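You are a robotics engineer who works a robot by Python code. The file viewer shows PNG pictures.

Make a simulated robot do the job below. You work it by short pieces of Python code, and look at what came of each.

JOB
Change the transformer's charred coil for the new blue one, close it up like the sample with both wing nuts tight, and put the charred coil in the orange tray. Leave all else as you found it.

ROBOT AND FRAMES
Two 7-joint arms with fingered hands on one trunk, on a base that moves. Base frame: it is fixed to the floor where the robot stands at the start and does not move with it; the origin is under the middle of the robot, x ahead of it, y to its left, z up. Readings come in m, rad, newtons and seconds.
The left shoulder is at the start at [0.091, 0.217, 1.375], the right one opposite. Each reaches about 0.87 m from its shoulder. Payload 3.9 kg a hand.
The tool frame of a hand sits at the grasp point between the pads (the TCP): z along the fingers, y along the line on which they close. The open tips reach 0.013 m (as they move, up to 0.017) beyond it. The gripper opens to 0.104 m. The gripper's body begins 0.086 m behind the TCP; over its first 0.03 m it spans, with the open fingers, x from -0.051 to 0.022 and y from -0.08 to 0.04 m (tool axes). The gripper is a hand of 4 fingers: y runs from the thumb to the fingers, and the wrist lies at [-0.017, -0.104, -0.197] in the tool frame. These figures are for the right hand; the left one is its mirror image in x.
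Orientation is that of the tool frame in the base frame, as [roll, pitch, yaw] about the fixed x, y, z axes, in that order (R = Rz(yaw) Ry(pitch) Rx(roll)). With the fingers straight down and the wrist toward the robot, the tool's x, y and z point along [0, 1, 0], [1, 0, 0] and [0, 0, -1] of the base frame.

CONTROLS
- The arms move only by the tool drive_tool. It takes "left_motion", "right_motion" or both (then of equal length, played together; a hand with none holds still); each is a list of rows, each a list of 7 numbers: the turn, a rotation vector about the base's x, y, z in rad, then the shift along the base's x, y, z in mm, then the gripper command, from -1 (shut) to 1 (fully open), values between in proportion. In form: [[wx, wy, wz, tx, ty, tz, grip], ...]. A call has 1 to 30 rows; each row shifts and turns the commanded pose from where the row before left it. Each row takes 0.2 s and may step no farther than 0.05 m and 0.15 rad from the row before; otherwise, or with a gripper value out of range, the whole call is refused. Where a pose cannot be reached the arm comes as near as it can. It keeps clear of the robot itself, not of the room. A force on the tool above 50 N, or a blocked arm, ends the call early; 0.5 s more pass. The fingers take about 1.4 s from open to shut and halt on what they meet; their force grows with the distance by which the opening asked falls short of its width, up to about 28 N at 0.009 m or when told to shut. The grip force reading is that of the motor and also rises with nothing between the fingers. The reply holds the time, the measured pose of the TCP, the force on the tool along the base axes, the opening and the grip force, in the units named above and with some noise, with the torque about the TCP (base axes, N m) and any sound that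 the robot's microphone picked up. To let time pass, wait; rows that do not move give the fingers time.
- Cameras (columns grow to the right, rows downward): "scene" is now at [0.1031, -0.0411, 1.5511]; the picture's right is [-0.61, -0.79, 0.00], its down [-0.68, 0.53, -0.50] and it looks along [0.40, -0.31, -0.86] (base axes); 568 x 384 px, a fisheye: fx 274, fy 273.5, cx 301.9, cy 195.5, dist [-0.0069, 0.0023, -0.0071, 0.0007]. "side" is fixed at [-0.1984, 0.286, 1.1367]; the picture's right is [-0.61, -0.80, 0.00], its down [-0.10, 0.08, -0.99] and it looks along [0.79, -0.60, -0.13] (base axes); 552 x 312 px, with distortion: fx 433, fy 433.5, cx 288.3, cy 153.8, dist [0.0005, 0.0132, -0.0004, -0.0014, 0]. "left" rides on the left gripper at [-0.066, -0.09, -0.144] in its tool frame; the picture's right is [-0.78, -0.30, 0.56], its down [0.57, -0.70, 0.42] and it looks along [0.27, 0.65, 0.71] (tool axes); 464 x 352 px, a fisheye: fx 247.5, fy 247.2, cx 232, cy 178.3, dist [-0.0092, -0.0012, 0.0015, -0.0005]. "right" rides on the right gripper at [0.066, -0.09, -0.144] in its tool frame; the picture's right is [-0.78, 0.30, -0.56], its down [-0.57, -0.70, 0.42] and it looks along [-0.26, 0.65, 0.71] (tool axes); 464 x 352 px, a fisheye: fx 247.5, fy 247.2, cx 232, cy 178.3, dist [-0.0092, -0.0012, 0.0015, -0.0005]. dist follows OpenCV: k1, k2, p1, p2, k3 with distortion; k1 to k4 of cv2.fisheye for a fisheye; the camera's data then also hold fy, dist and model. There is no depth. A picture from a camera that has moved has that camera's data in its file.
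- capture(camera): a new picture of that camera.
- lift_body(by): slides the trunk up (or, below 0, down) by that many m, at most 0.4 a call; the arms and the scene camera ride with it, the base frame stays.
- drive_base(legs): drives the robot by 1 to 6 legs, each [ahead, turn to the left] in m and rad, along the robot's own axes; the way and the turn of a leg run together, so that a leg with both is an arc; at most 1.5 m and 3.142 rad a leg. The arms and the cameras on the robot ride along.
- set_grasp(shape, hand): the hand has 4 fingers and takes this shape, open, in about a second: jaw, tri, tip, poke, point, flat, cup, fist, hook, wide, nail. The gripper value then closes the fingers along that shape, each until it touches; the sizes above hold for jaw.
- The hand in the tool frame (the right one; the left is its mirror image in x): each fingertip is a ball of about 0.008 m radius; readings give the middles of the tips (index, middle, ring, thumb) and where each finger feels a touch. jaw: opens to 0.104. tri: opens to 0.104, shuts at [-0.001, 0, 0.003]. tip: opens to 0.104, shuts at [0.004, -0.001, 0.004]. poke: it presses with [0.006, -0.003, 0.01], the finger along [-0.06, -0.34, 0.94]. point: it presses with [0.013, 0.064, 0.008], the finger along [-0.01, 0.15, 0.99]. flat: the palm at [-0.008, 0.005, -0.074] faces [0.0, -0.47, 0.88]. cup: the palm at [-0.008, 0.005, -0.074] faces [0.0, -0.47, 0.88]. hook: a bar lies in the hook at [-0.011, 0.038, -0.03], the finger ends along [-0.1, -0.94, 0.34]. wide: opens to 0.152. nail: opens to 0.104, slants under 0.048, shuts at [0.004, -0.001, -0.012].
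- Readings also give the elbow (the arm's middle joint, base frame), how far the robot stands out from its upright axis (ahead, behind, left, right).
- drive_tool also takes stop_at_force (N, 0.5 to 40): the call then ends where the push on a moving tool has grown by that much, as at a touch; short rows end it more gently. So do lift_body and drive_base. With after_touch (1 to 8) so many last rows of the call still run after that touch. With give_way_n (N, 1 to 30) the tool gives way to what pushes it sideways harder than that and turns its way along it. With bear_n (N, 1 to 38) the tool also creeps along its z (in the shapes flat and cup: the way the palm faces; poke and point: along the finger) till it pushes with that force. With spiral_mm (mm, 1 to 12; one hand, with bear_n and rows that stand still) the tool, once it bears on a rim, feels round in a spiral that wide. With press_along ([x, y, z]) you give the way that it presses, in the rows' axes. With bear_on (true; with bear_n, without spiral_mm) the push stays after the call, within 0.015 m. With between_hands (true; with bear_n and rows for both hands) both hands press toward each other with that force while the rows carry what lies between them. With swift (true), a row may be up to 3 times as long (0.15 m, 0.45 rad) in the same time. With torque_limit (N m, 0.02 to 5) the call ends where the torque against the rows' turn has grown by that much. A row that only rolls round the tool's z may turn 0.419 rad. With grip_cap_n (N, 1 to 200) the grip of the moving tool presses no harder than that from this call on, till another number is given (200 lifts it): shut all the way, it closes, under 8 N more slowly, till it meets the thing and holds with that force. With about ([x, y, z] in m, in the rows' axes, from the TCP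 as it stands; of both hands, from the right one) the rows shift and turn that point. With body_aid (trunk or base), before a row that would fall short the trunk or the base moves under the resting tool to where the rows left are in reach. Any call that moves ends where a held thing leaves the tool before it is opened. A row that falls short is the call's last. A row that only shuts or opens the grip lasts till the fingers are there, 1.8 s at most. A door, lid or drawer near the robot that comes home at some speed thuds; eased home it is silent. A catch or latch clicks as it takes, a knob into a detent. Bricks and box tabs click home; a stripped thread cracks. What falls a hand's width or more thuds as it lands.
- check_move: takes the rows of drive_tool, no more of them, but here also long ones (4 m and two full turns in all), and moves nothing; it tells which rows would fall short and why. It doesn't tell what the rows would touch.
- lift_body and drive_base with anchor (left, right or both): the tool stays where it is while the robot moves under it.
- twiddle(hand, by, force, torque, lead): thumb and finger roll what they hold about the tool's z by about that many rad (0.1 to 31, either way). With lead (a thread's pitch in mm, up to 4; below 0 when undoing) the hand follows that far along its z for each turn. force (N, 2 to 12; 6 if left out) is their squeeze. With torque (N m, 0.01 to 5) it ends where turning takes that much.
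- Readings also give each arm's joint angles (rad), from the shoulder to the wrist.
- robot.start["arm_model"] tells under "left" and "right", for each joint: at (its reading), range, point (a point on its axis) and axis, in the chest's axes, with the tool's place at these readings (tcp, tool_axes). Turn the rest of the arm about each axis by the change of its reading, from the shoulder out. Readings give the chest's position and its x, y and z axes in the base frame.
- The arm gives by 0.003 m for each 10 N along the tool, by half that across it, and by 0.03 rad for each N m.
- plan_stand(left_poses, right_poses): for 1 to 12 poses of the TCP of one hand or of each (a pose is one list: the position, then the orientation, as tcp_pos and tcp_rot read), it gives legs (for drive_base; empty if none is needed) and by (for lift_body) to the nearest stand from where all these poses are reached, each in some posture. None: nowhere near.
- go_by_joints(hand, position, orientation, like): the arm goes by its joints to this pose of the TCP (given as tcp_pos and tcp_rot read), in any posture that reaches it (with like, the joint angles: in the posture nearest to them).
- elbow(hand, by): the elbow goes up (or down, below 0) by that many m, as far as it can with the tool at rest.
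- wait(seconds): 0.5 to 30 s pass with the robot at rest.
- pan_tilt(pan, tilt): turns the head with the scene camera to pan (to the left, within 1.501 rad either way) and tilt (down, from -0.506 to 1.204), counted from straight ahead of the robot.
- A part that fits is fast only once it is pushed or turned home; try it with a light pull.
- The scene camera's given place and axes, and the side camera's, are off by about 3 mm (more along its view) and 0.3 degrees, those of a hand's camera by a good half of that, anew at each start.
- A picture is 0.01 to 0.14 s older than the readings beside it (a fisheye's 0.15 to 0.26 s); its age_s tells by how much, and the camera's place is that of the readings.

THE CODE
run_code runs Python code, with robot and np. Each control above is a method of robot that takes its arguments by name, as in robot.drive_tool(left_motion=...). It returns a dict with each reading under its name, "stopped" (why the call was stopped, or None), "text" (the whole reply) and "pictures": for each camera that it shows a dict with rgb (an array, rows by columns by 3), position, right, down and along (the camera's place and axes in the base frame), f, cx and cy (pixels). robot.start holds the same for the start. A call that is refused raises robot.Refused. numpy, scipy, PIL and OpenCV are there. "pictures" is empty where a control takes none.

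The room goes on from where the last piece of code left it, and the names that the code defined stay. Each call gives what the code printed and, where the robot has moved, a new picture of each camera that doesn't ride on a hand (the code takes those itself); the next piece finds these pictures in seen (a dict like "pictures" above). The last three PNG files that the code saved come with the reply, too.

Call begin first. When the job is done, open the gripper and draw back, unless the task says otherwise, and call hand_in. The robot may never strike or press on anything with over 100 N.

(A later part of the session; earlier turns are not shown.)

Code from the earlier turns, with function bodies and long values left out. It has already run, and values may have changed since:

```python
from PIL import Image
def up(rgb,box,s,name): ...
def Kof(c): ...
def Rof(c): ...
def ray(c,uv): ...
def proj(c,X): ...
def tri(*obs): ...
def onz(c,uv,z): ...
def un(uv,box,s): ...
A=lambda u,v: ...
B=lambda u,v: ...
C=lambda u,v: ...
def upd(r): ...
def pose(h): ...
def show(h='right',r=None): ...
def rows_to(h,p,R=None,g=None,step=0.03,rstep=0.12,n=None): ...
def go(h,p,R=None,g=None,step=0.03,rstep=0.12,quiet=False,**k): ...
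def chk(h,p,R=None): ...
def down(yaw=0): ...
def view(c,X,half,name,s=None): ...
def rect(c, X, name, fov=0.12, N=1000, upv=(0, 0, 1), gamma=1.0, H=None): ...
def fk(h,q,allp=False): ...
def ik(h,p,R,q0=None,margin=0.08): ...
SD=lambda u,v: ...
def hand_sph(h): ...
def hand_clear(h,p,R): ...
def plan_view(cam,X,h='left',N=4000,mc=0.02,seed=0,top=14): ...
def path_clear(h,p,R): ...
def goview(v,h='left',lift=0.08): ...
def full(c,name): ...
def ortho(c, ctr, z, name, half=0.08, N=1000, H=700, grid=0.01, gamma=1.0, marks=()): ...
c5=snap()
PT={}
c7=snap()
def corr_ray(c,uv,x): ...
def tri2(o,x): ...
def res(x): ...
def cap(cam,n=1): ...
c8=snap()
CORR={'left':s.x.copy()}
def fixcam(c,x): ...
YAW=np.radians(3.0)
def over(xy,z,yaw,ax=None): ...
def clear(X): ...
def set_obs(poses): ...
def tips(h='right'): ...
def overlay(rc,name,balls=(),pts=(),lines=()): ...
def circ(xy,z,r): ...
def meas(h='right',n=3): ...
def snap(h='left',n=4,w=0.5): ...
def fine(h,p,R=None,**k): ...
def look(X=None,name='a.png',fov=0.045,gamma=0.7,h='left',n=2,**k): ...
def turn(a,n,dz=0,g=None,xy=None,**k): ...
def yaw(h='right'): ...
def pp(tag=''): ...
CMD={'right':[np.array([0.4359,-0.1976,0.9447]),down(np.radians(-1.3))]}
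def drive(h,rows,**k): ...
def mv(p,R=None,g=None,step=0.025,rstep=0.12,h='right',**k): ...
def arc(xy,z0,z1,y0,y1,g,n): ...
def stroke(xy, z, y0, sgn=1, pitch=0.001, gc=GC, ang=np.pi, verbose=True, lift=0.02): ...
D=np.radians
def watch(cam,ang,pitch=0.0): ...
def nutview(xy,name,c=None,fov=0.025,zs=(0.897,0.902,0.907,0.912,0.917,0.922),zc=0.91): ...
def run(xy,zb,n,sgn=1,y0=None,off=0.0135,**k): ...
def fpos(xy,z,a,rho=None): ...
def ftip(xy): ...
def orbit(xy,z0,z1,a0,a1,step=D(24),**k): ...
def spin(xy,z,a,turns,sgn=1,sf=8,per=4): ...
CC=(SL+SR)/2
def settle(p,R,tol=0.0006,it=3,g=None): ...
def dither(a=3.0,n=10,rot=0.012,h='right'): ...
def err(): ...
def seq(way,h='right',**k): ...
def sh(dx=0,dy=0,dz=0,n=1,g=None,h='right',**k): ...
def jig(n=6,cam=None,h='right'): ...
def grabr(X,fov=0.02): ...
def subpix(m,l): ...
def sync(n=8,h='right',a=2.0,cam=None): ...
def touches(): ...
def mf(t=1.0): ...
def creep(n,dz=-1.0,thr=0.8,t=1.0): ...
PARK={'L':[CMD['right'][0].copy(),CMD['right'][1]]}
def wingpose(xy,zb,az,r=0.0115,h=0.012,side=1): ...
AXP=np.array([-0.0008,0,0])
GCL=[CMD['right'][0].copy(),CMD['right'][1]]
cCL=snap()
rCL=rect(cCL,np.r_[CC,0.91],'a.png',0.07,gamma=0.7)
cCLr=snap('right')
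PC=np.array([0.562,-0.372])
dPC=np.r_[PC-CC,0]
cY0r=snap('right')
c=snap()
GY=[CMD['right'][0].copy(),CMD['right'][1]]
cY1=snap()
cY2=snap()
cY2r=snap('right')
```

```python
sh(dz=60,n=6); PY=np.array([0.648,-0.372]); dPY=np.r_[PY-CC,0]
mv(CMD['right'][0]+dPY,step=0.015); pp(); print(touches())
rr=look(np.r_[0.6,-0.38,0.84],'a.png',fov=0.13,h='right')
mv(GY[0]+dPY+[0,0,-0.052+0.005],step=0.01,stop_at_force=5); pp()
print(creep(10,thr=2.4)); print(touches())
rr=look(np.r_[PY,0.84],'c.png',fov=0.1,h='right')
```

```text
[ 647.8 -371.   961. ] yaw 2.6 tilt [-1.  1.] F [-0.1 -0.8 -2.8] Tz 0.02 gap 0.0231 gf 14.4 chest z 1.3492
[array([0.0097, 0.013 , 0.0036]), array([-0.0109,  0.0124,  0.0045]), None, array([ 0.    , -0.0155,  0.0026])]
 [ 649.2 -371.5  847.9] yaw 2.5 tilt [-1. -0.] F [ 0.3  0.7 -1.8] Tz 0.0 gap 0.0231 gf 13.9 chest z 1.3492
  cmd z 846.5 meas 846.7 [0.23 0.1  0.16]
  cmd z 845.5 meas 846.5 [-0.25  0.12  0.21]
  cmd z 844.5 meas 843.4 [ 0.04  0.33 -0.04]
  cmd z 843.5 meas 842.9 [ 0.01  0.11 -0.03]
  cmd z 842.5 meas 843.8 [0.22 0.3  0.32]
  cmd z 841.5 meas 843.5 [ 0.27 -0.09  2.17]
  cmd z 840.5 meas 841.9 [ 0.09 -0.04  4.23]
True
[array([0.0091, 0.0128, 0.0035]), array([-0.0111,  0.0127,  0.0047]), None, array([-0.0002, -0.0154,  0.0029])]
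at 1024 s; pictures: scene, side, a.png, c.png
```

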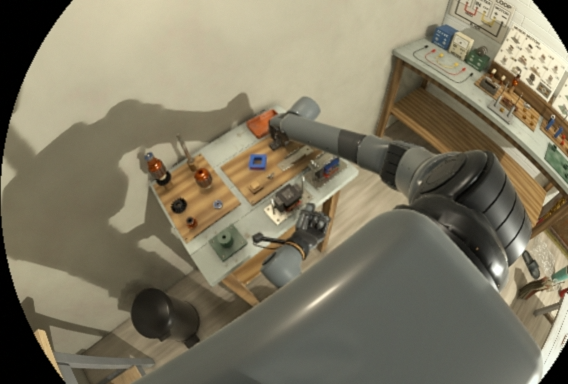

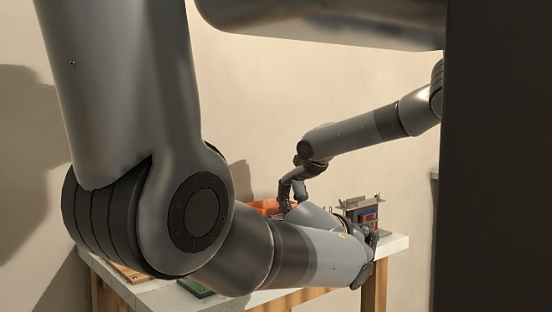

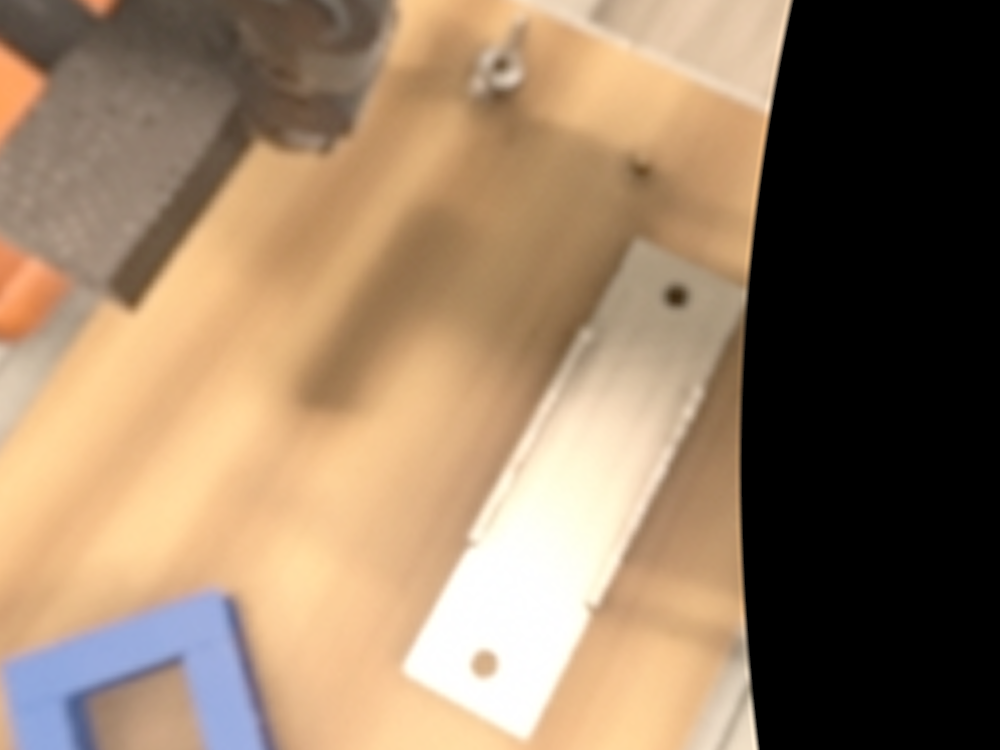

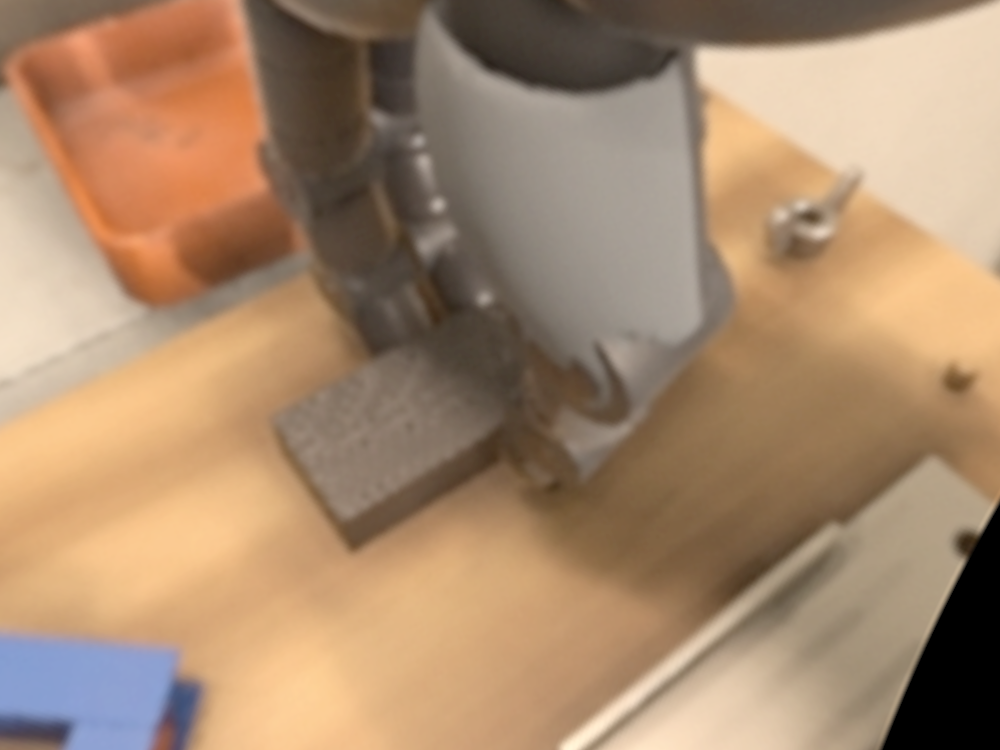

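```python
sh(dz=1); PARK['Y']=[CMD['right'][0].copy(),CMD['right'][1]]; print(PARK['Y'][0]-GY[0])
seq([(None,None,-0.45,1)]); seq([(None,None,-0.1,1)]); upd(robot.wait(seconds=0.5)); sh(dz=30,n=4); sh(dz=50,n=3)
mv([0.72,-0.44,0.95],down(0)); cT=snap('right'); oT=ortho(cT,(0.74,-0.38),0.845,'a.png',half=0.1,grid=0.02)
mv([0.6,-0.35,0.97],down(0)); mv(*over(CC,0.96,YAW,AXP),g=0.45); mv(*over(CC,0.94,YAW,AXP)); print(sync(8)); mv(*over(CC,0.94,YAW,AXP))
cE=snap(); rE=rect(cE,np.r_[CC,0.875],'b.png',0.06,gamma=0.6); cEr=snap('right'); ortho(cEr,CC,0.880,'c.png',gamma=0.6)
```

```text
[ 0.2107 -0.12   -0.053 ]
(array([-0.17,  0.16, -0.15]), array([0.86, 0.63, 0.85]), array([ 5.9,  2.3, -3.6]))
at 1052 s; pictures: scene, side, a.png, b.png, c.png
```

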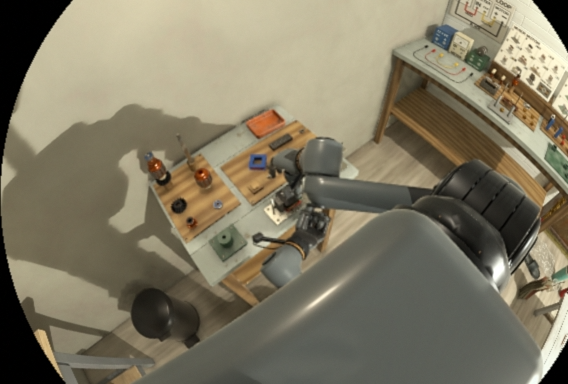

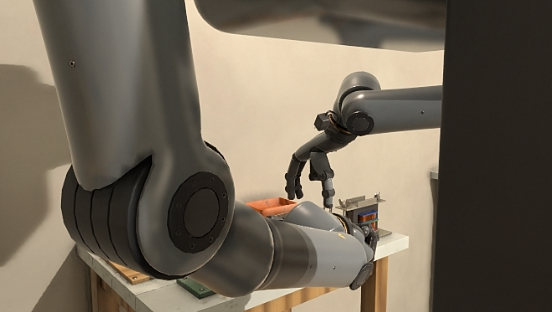

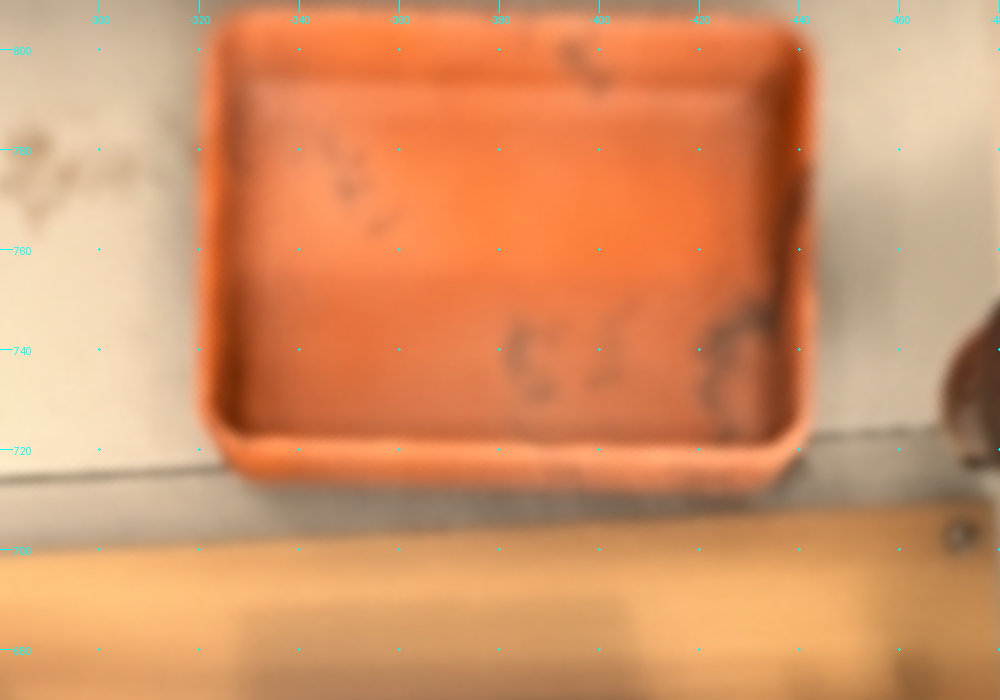

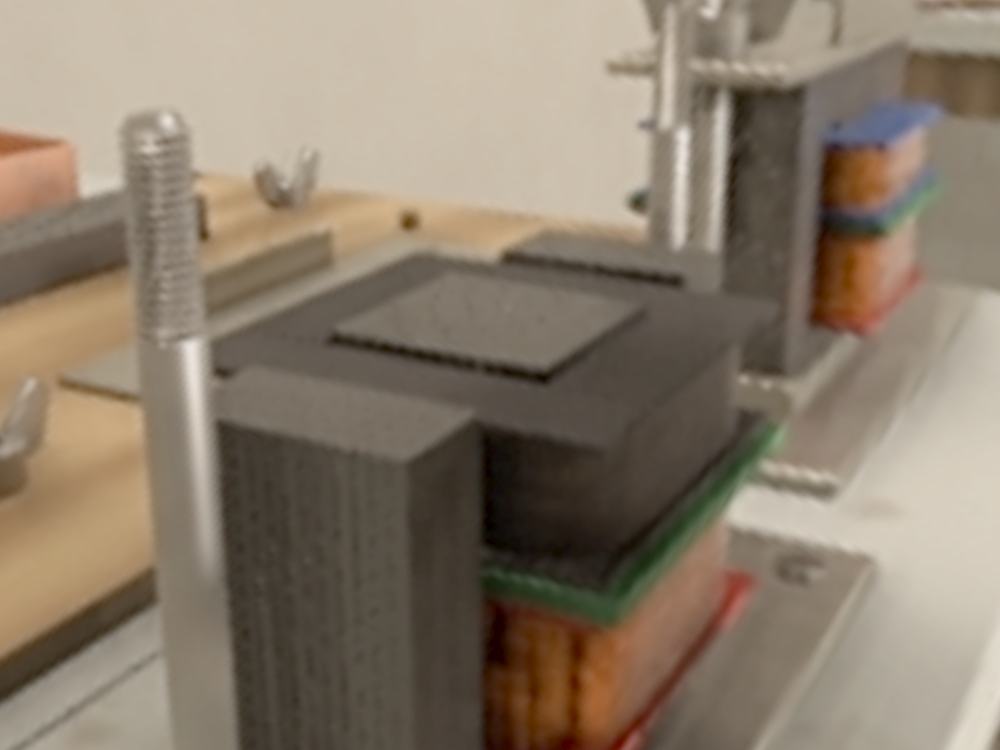

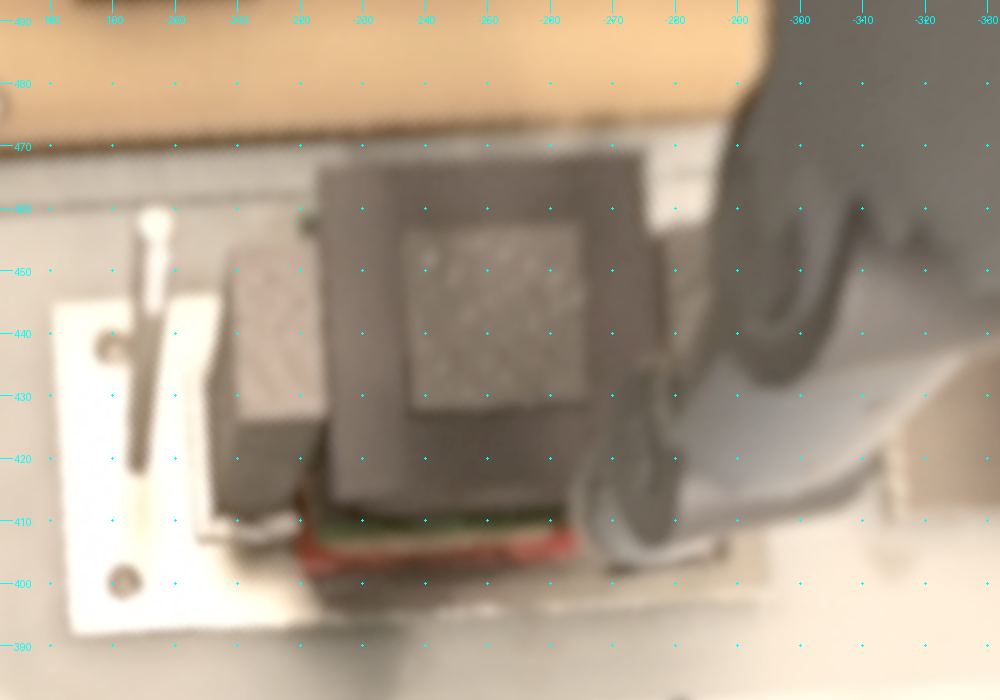

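```python
c7f,c8f,c5f=[fixcam(q,CORR['left']) for q in (c7,c8,c5)]
ortho(c7f,(0.547,-0.2),0.849,'a.png',half=0.05); ortho(c8f,(0.547,-0.2),0.849,'b.png',half=0.05); ortho(c5f,(0.547,-0.2),0.849,'c.png',half=0.05)
```

```text
at 1052 s; pictures: a.png, b.png, c.png
```

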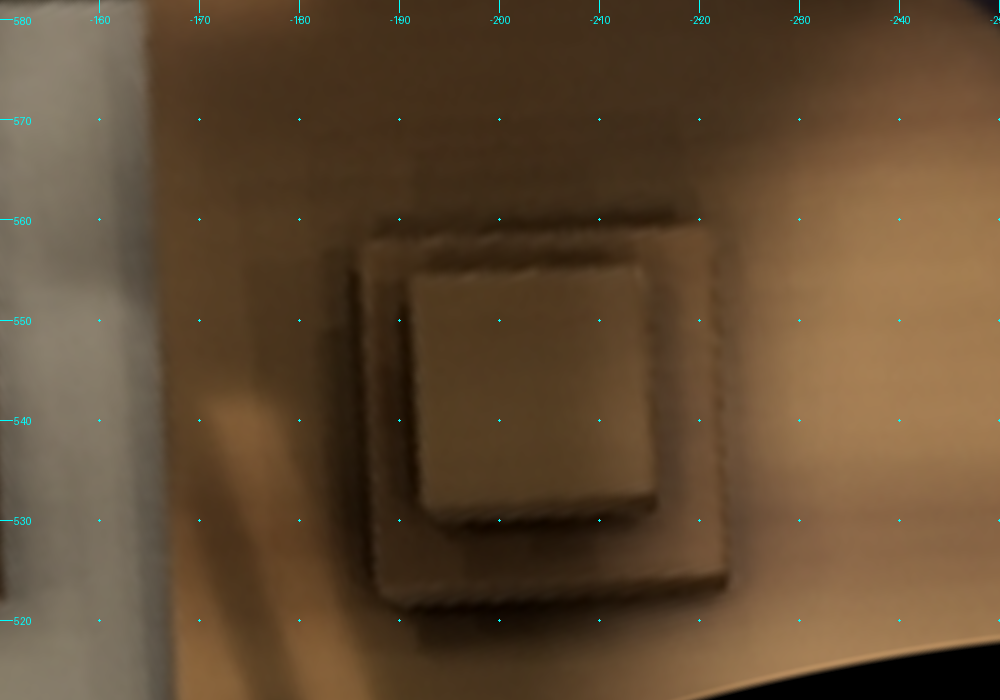

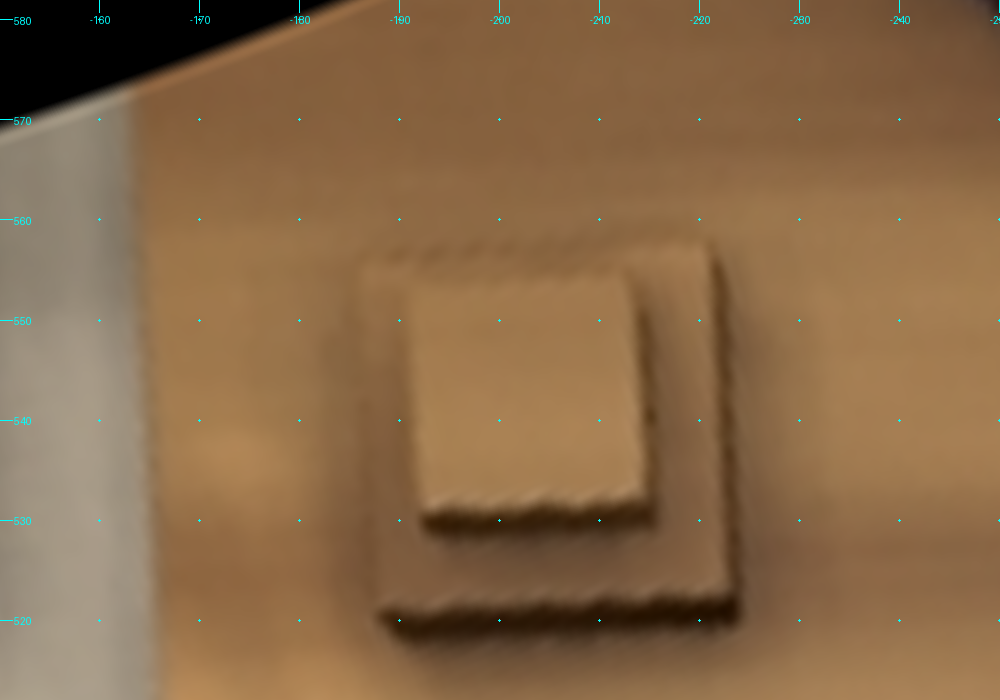

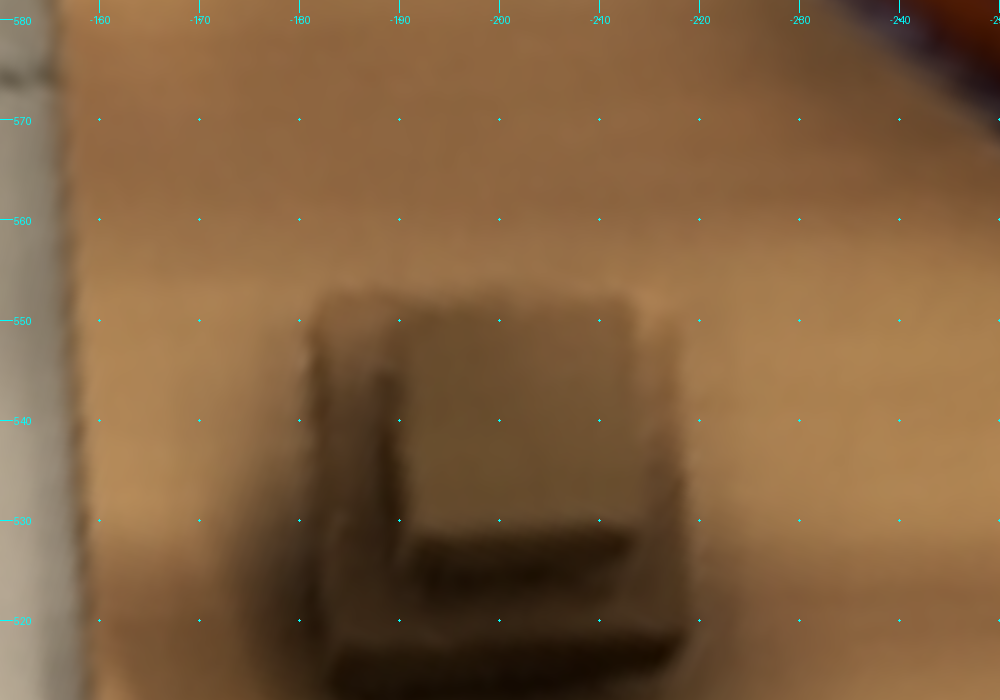

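```python
seq([(None,None,0.35,1)])
seq([(*over(CC,0.8765,YAW,AXP),0.35,12)],stop_at_force=4); meas(n=2); pp(); print(tips())
seq([(None,None,0.1,1)]); seq([(None,None,-1,1)],grip_cap_n=8); meas(n=2); pp(); print(touches()); print(tips())
GC_=[CMD['right'][0].copy(),CMD['right'][1]]
c=snap(); rect(c,np.r_[CC,0.875],'a.png',0.06,gamma=0.6)
for i in range(3):
    r=sh(dz=2.5,stop_at_force=8); f=mf(0.6); print(f.round(1),end=''); pp()
print(touches())
c=snap(); rect(c,np.r_[CC,0.875],'b.png',0.06,gamma=0.6)
```

```text
[ 437.5 -249.9  876. ] yaw 2.6 tilt [3. 0.] F [-0.6  0.8  0.4] Tz -0.015 gap 0.0717 gf 0.0 chest z 1.3504
[[ 0.4799 -0.2376  0.8722]
 [ 0.4809 -0.2589  0.8727]
 [ 0.4323 -0.2809  0.9296]
 [ 0.3947 -0.2526  0.8734]]
 [ 437.8 -249.8  875.9] yaw 2.9 tilt [2. 2.] F [0.6 0.  0.8] Tz 0.02 gap 0.0489 gf 8.4 chest z 1.3504
[array([0.0089, 0.0269, 0.0039]), array([-0.0111,  0.0272,  0.0035]), None, array([ 0.    , -0.0268,  0.003 ])]
[[ 0.4695 -0.2382  0.8718]
 [ 0.4703 -0.2596  0.8716]
 [ 0.4334 -0.28    0.9394]
 [ 0.4042 -0.2508  0.8729]]
[ 0.4  0.1 -1.6] [ 438.  -251.6  880.1] yaw 2.8 tilt [-1. -0.] F [ 1.   0.  -1.3] Tz 0.0 gap 0.049 gf 7.7 chest z 1.3503
[ 1.8  0.2 -1.1] [ 437.7 -250.2  881.9] yaw 2.9 tilt [-2. -5.] F [ 2.3  0.3 -1.1] Tz -0.01 gap 0.049 gf 8.2 chest z 1.3504
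[ 0.7 -0.3 -1.4] [ 439.6 -251.9  883.8] yaw 2.9 tilt [-2. -5.] F [ 1.6  0.1 -1.2] Tz -0.02 gap 0.049 gf 8.0 chest z 1.3503
[array([0.0101, 0.0276, 0.0035]), array([-0.0117,  0.027 ,  0.0038]), None, array([ 0.    , -0.0273,  0.0035])]
at 1069 s; pictures: scene, side, a.png, b.png
```

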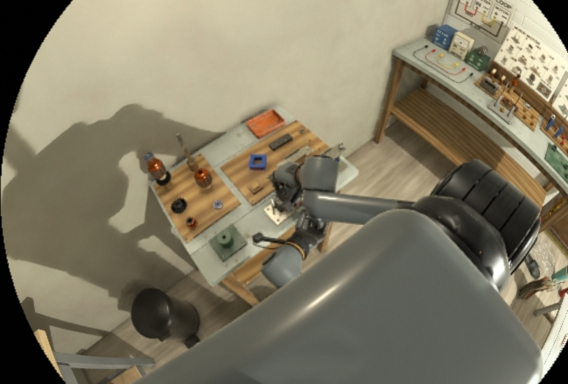

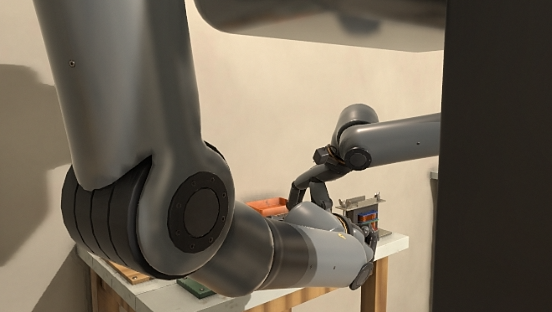

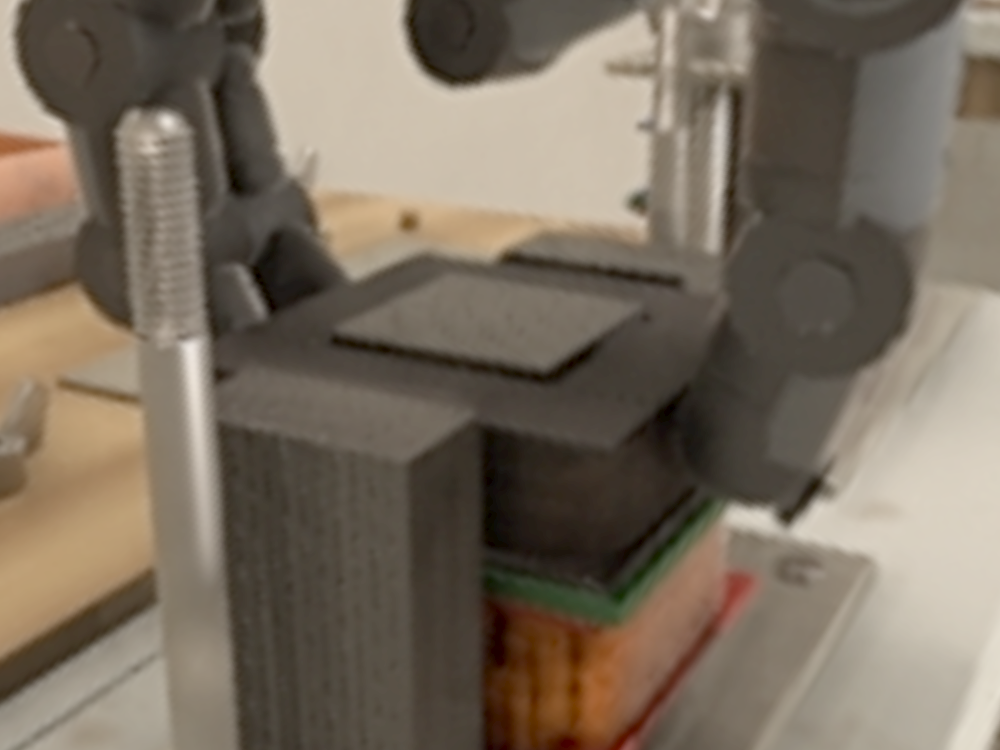

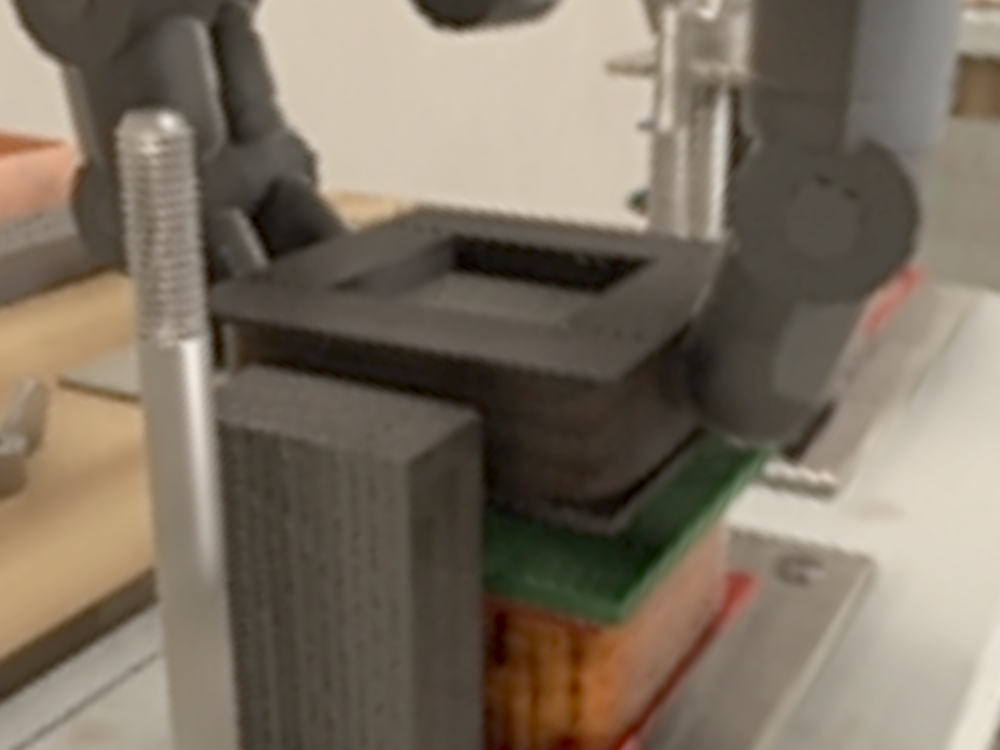

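```python
sh(dz=14,n=7,stop_at_force=8); print(mf(0.6)); HC=[CMD['right'][0].copy(),CMD['right'][1]]; print(HC[0],HC[0]-GC_[0])
cHC=snap(); rect(cHC,np.r_[CC,0.88],'a.png',0.06,gamma=0.6); cHCr=snap('right'); pHC=pose('right'); rect(cHCr,np.r_[CC,0.89],'b.png',0.06,gamma=0.6)
sh(dz=55,n=5); PS=np.array([0.544,-0.2032]); dPS=np.r_[PS-CC,0]
mv(CMD['right'][0]+dPS,step=0.015)
mv(GC_[0]+dPS+[0,0,-0.863+0.851],step=0.01,stop_at_force=4); pp()
c=snap(); rect(c,np.r_[PS,0.85],'c.png',0.06,gamma=0.6)
```

```text
[ 0.11  0.11 -1.46]
[ 0.4373 -0.2511  0.898 ] [0.     0.     0.0215]
 [ 543.2 -201.7  863.1] yaw 2.9 tilt [-2. -5.] F [ 0.8  0.  -1.2] Tz 0.02 gap 0.049 gf 7.8 chest z 1.3501
at 1087 s; pictures: scene, side, a.png, b.png, c.png
```

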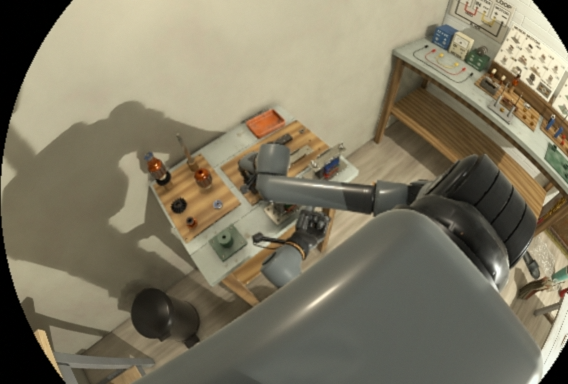

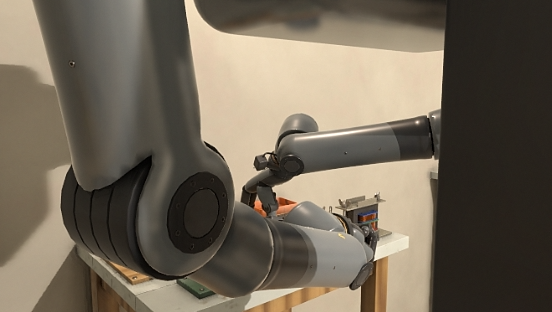

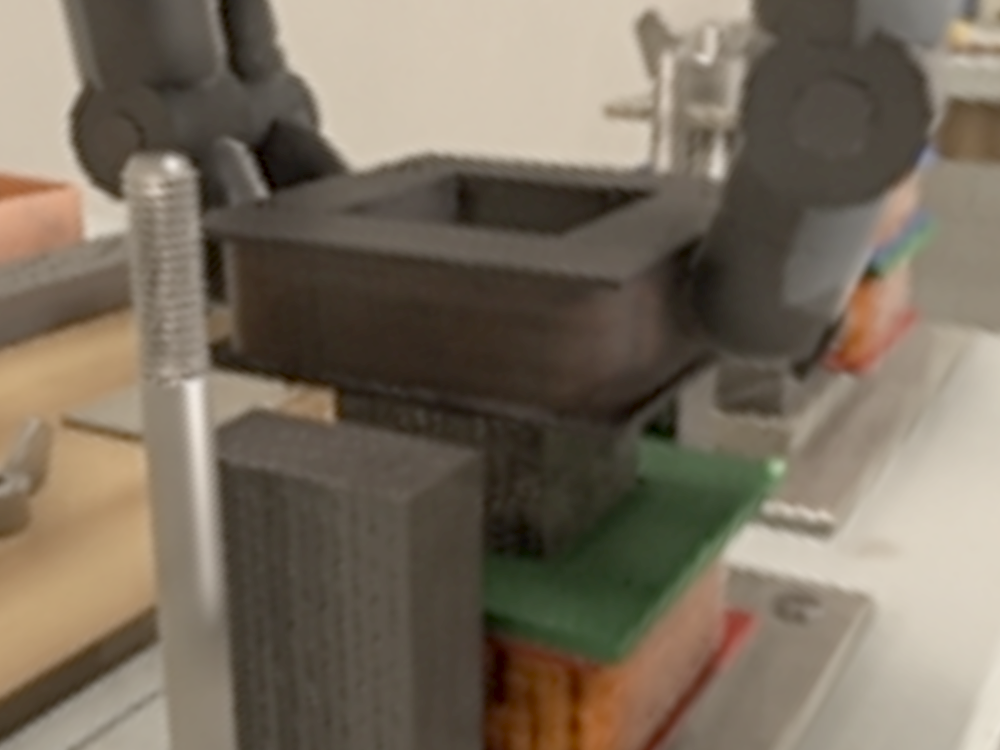

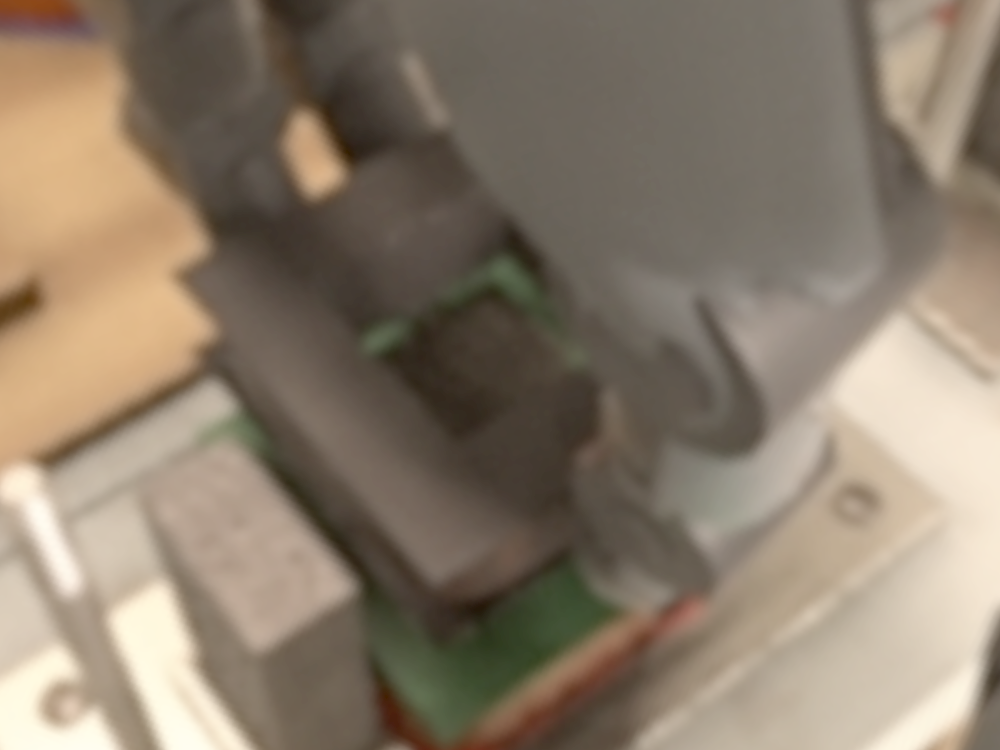

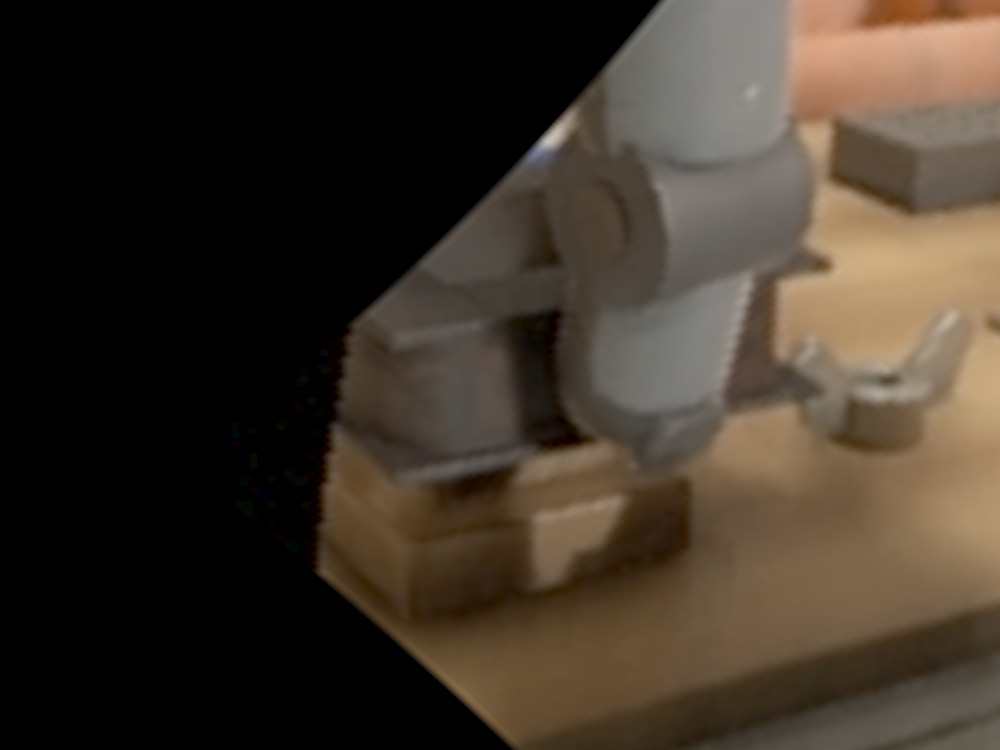

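```python
print(creep(10,dz=-1.5,thr=1.4))
c=snap(); rect(c,np.r_[PS,0.85],'c.png',0.06,gamma=0.6)
```

```text
cmd z 863.0 meas 862.1 [-0.2   0.02 -0.39]
  cmd z 861.5 meas 861.5 [-0.15 -0.05 -0.56]
  cmd z 860.0 meas 860.1 [-0.21 -0.01 -0.27]
  cmd z 858.5 meas 858.4 [-0.35  0.21 -0.26]
  cmd z 857.0 meas 856.4 [-0.17  0.15 -0.14]
  cmd z 855.5 meas 855.7 [-0.29  0.   -0.29]
  cmd z 854.0 meas 854.3 [-0.17 -0.1   0.1 ]
  cmd z 852.5 meas 852.2 [-0.06  0.09 -0.5 ]
  cmd z 851.0 meas 851.7 [-0.37  0.24  2.05]
True
at 1104 s; pictures: scene, side, c.png
```

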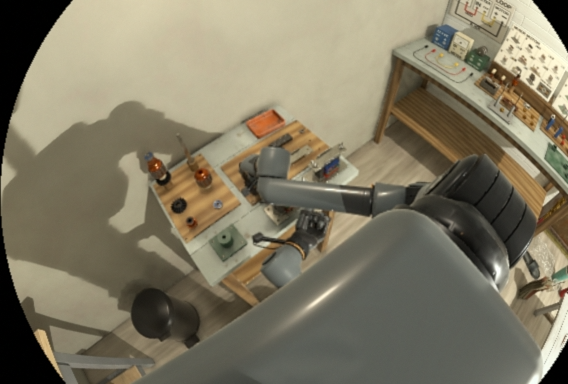

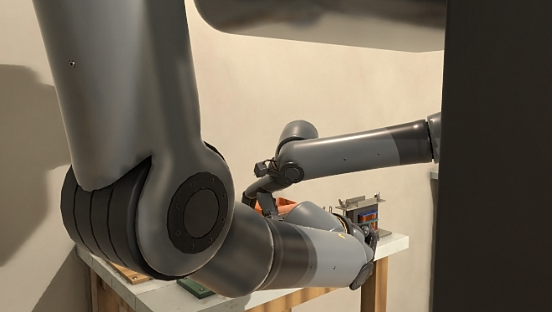

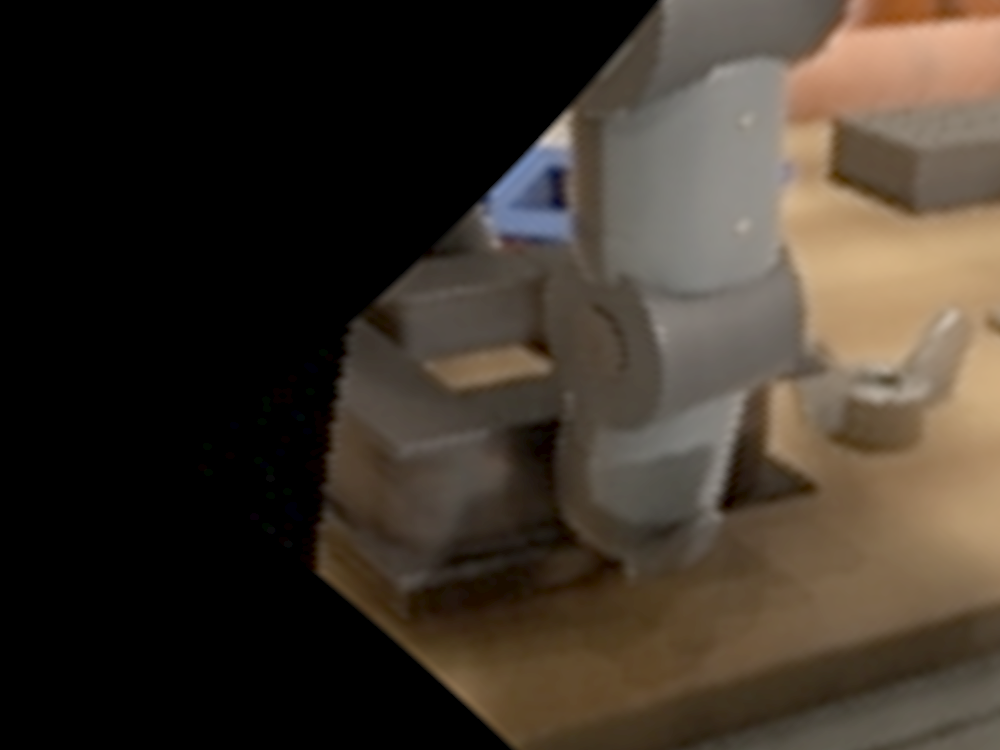

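```python
sh(dz=0.5); PARK['X']=[CMD['right'][0].copy(),CMD['right'][1]]
seq([(None,None,0.08,1)]); seq([(None,None,0.3,1)]); upd(robot.wait(seconds=0.5)); sh(dz=30,n=4); sh(dz=50,n=3)
PB=np.array([0.6171,-0.2601]); YB=D(50.3)
mv(*over(PB,0.93,YB,AXP),g=0.24); mv(*over(PB,0.88,YB,AXP)); print(sync(10)); mv(*over(PB,0.88,YB,AXP))
cB=snap('right'); ortho(cB,PB,0.846,'a.png',half=0.09,marks=[PT[k] for k in ('bN','bL','bF','bR')])
seq([(*over(PB,0.844,YB,AXP),0.24,8)],stop_at_force=3); meas(n=2); pp(); print(tips())
rr=look(np.r_[PB,0.84],'b.png',fov=0.07,h='right')
```

```text
(array([ 0.05, -0.03, -0.02]), array([0.62, 0.6 , 0.65]), array([-2.8, -0.1, -4.4]))
 [ 616.3 -258.6  845.5] yaw 50.4 tilt [ 1. -3.] F [-0.4 -0.4  0.1] Tz -0.025 gap 0.0643 gf 0.1 chest z 1.35
[[ 0.6345 -0.2205  0.841 ]
 [ 0.6504 -0.2347  0.8409]
 [ 0.6351 -0.2835  0.8998]
 [ 0.5895 -0.2896  0.8428]]
at 1130 s; pictures: scene, side, a.png, b.png
```

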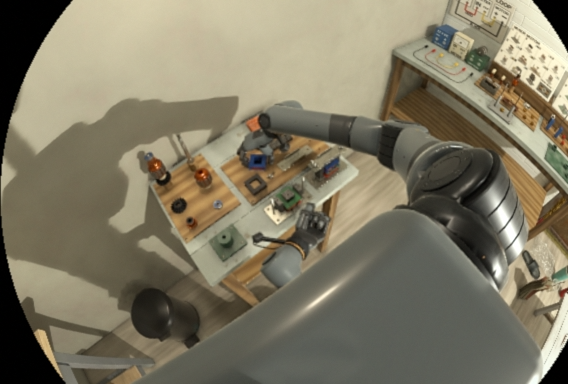

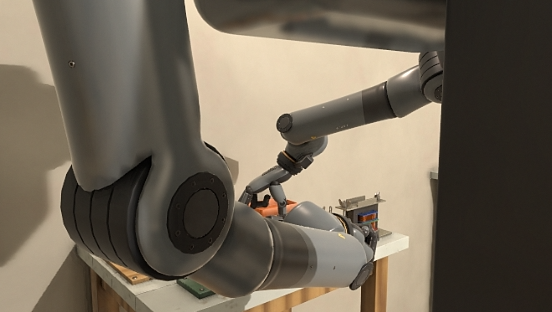

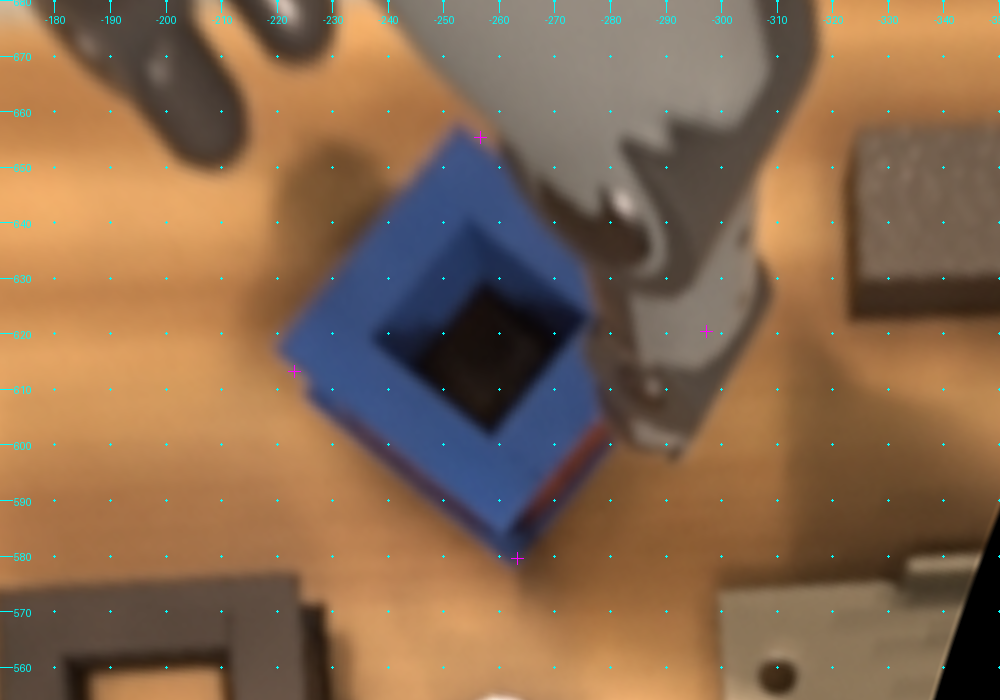

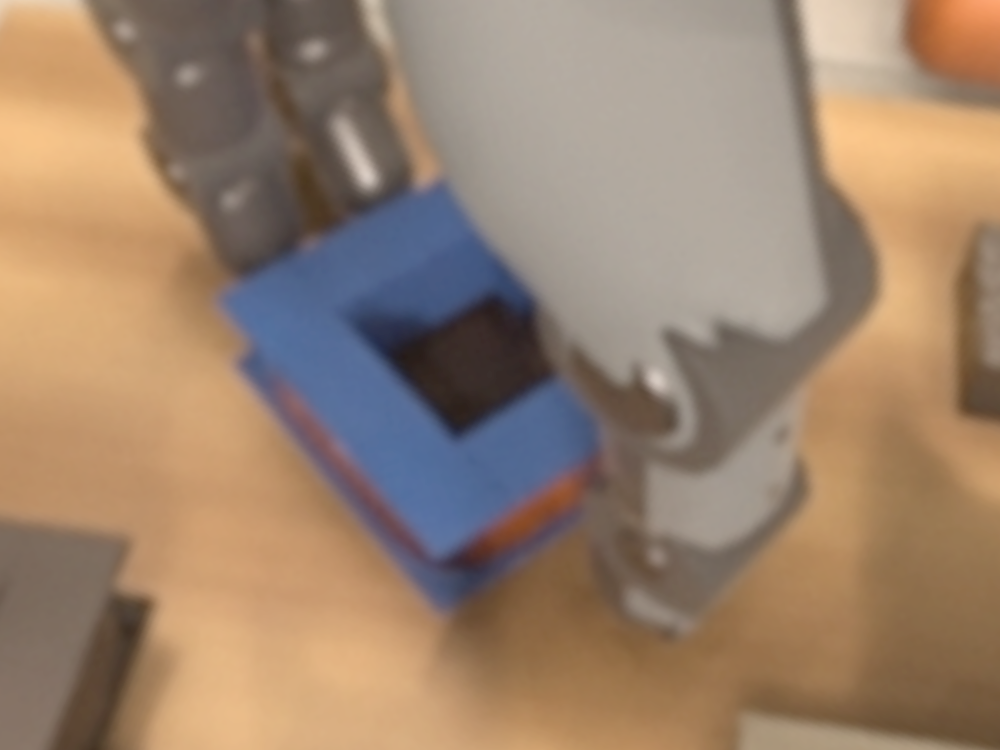

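```python
seq([(None,None,0.08,1)]); seq([(None,None,-1,1)],grip_cap_n=8); meas(n=2); pp(); print(touches())
sh(dz=8,n=4); print(mf(0.6)); sh(dz=100,n=8); print(touches())
mv(HC[0]+[0,0,0.055],HC[1],step=0.015,rstep=0.06); mv(HC[0]+[0,0,0.025],HC[1]); print(sync(10)); mv(HC[0]+[0,0,0.025],HC[1]); mv(HC[0]+[0,0,0.0005],HC[1],step=0.004,stop_at_force=3); print(mf(0.6)); pp()
def rect_as(c,cref,X,name,fov,gamma=0.6):
    q=dict(cref); q['rgb']=c['rgb']; return rect(q,X,name,fov,gamma=gamma)
cb=snap(); ra=rect_as(cb,cHC,np.r_[CC,0.88],'a.png',0.06); cbr=snap('right'); rb=rect_as(cbr,cHCr,np.r_[CC,0.89],'b.png',0.06)
r0=rect(cHC,np.r_[CC,0.88],None,0.06,gamma=0.6)
Image.fromarray(((ra['rgb'].astype(float)+r0['rgb'])/2).astype(np.uint8)).save('c.png')
```

```text
[ 616.3 -258.6  845.4] yaw 50.6 tilt [ 1. -3.] F [ 0.7  0.4 -0.6] Tz -0.005 gap 0.049 gf 7.8 chest z 1.35
[array([0.0101, 0.0266, 0.004 ]), array([-0.0116,  0.0271,  0.0036]), None, array([ 0.0008, -0.0275,  0.002 ])]
[-0.08 -0.19 -1.4 ]
[array([0.0104, 0.0266, 0.0039]), array([-0.0115,  0.0271,  0.0044]), None, array([-0.0006, -0.027 ,  0.0027])]
(array([ 0.61, -0.24,  0.21]), array([0.63, 0.38, 0.43]), array([-2.6, -5.1,  6. ]))
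[-0.1  -0.22 -1.36]
 [ 437.4 -250.9  898.8] yaw 2.9 tilt [-2.  4.] F [ 0.6  1.5 -2.3] Tz -0.06 gap 0.049 gf 8.9 chest z 1.35
at 1159 s; pictures: scene, side, a.png, b.png, c.png
```

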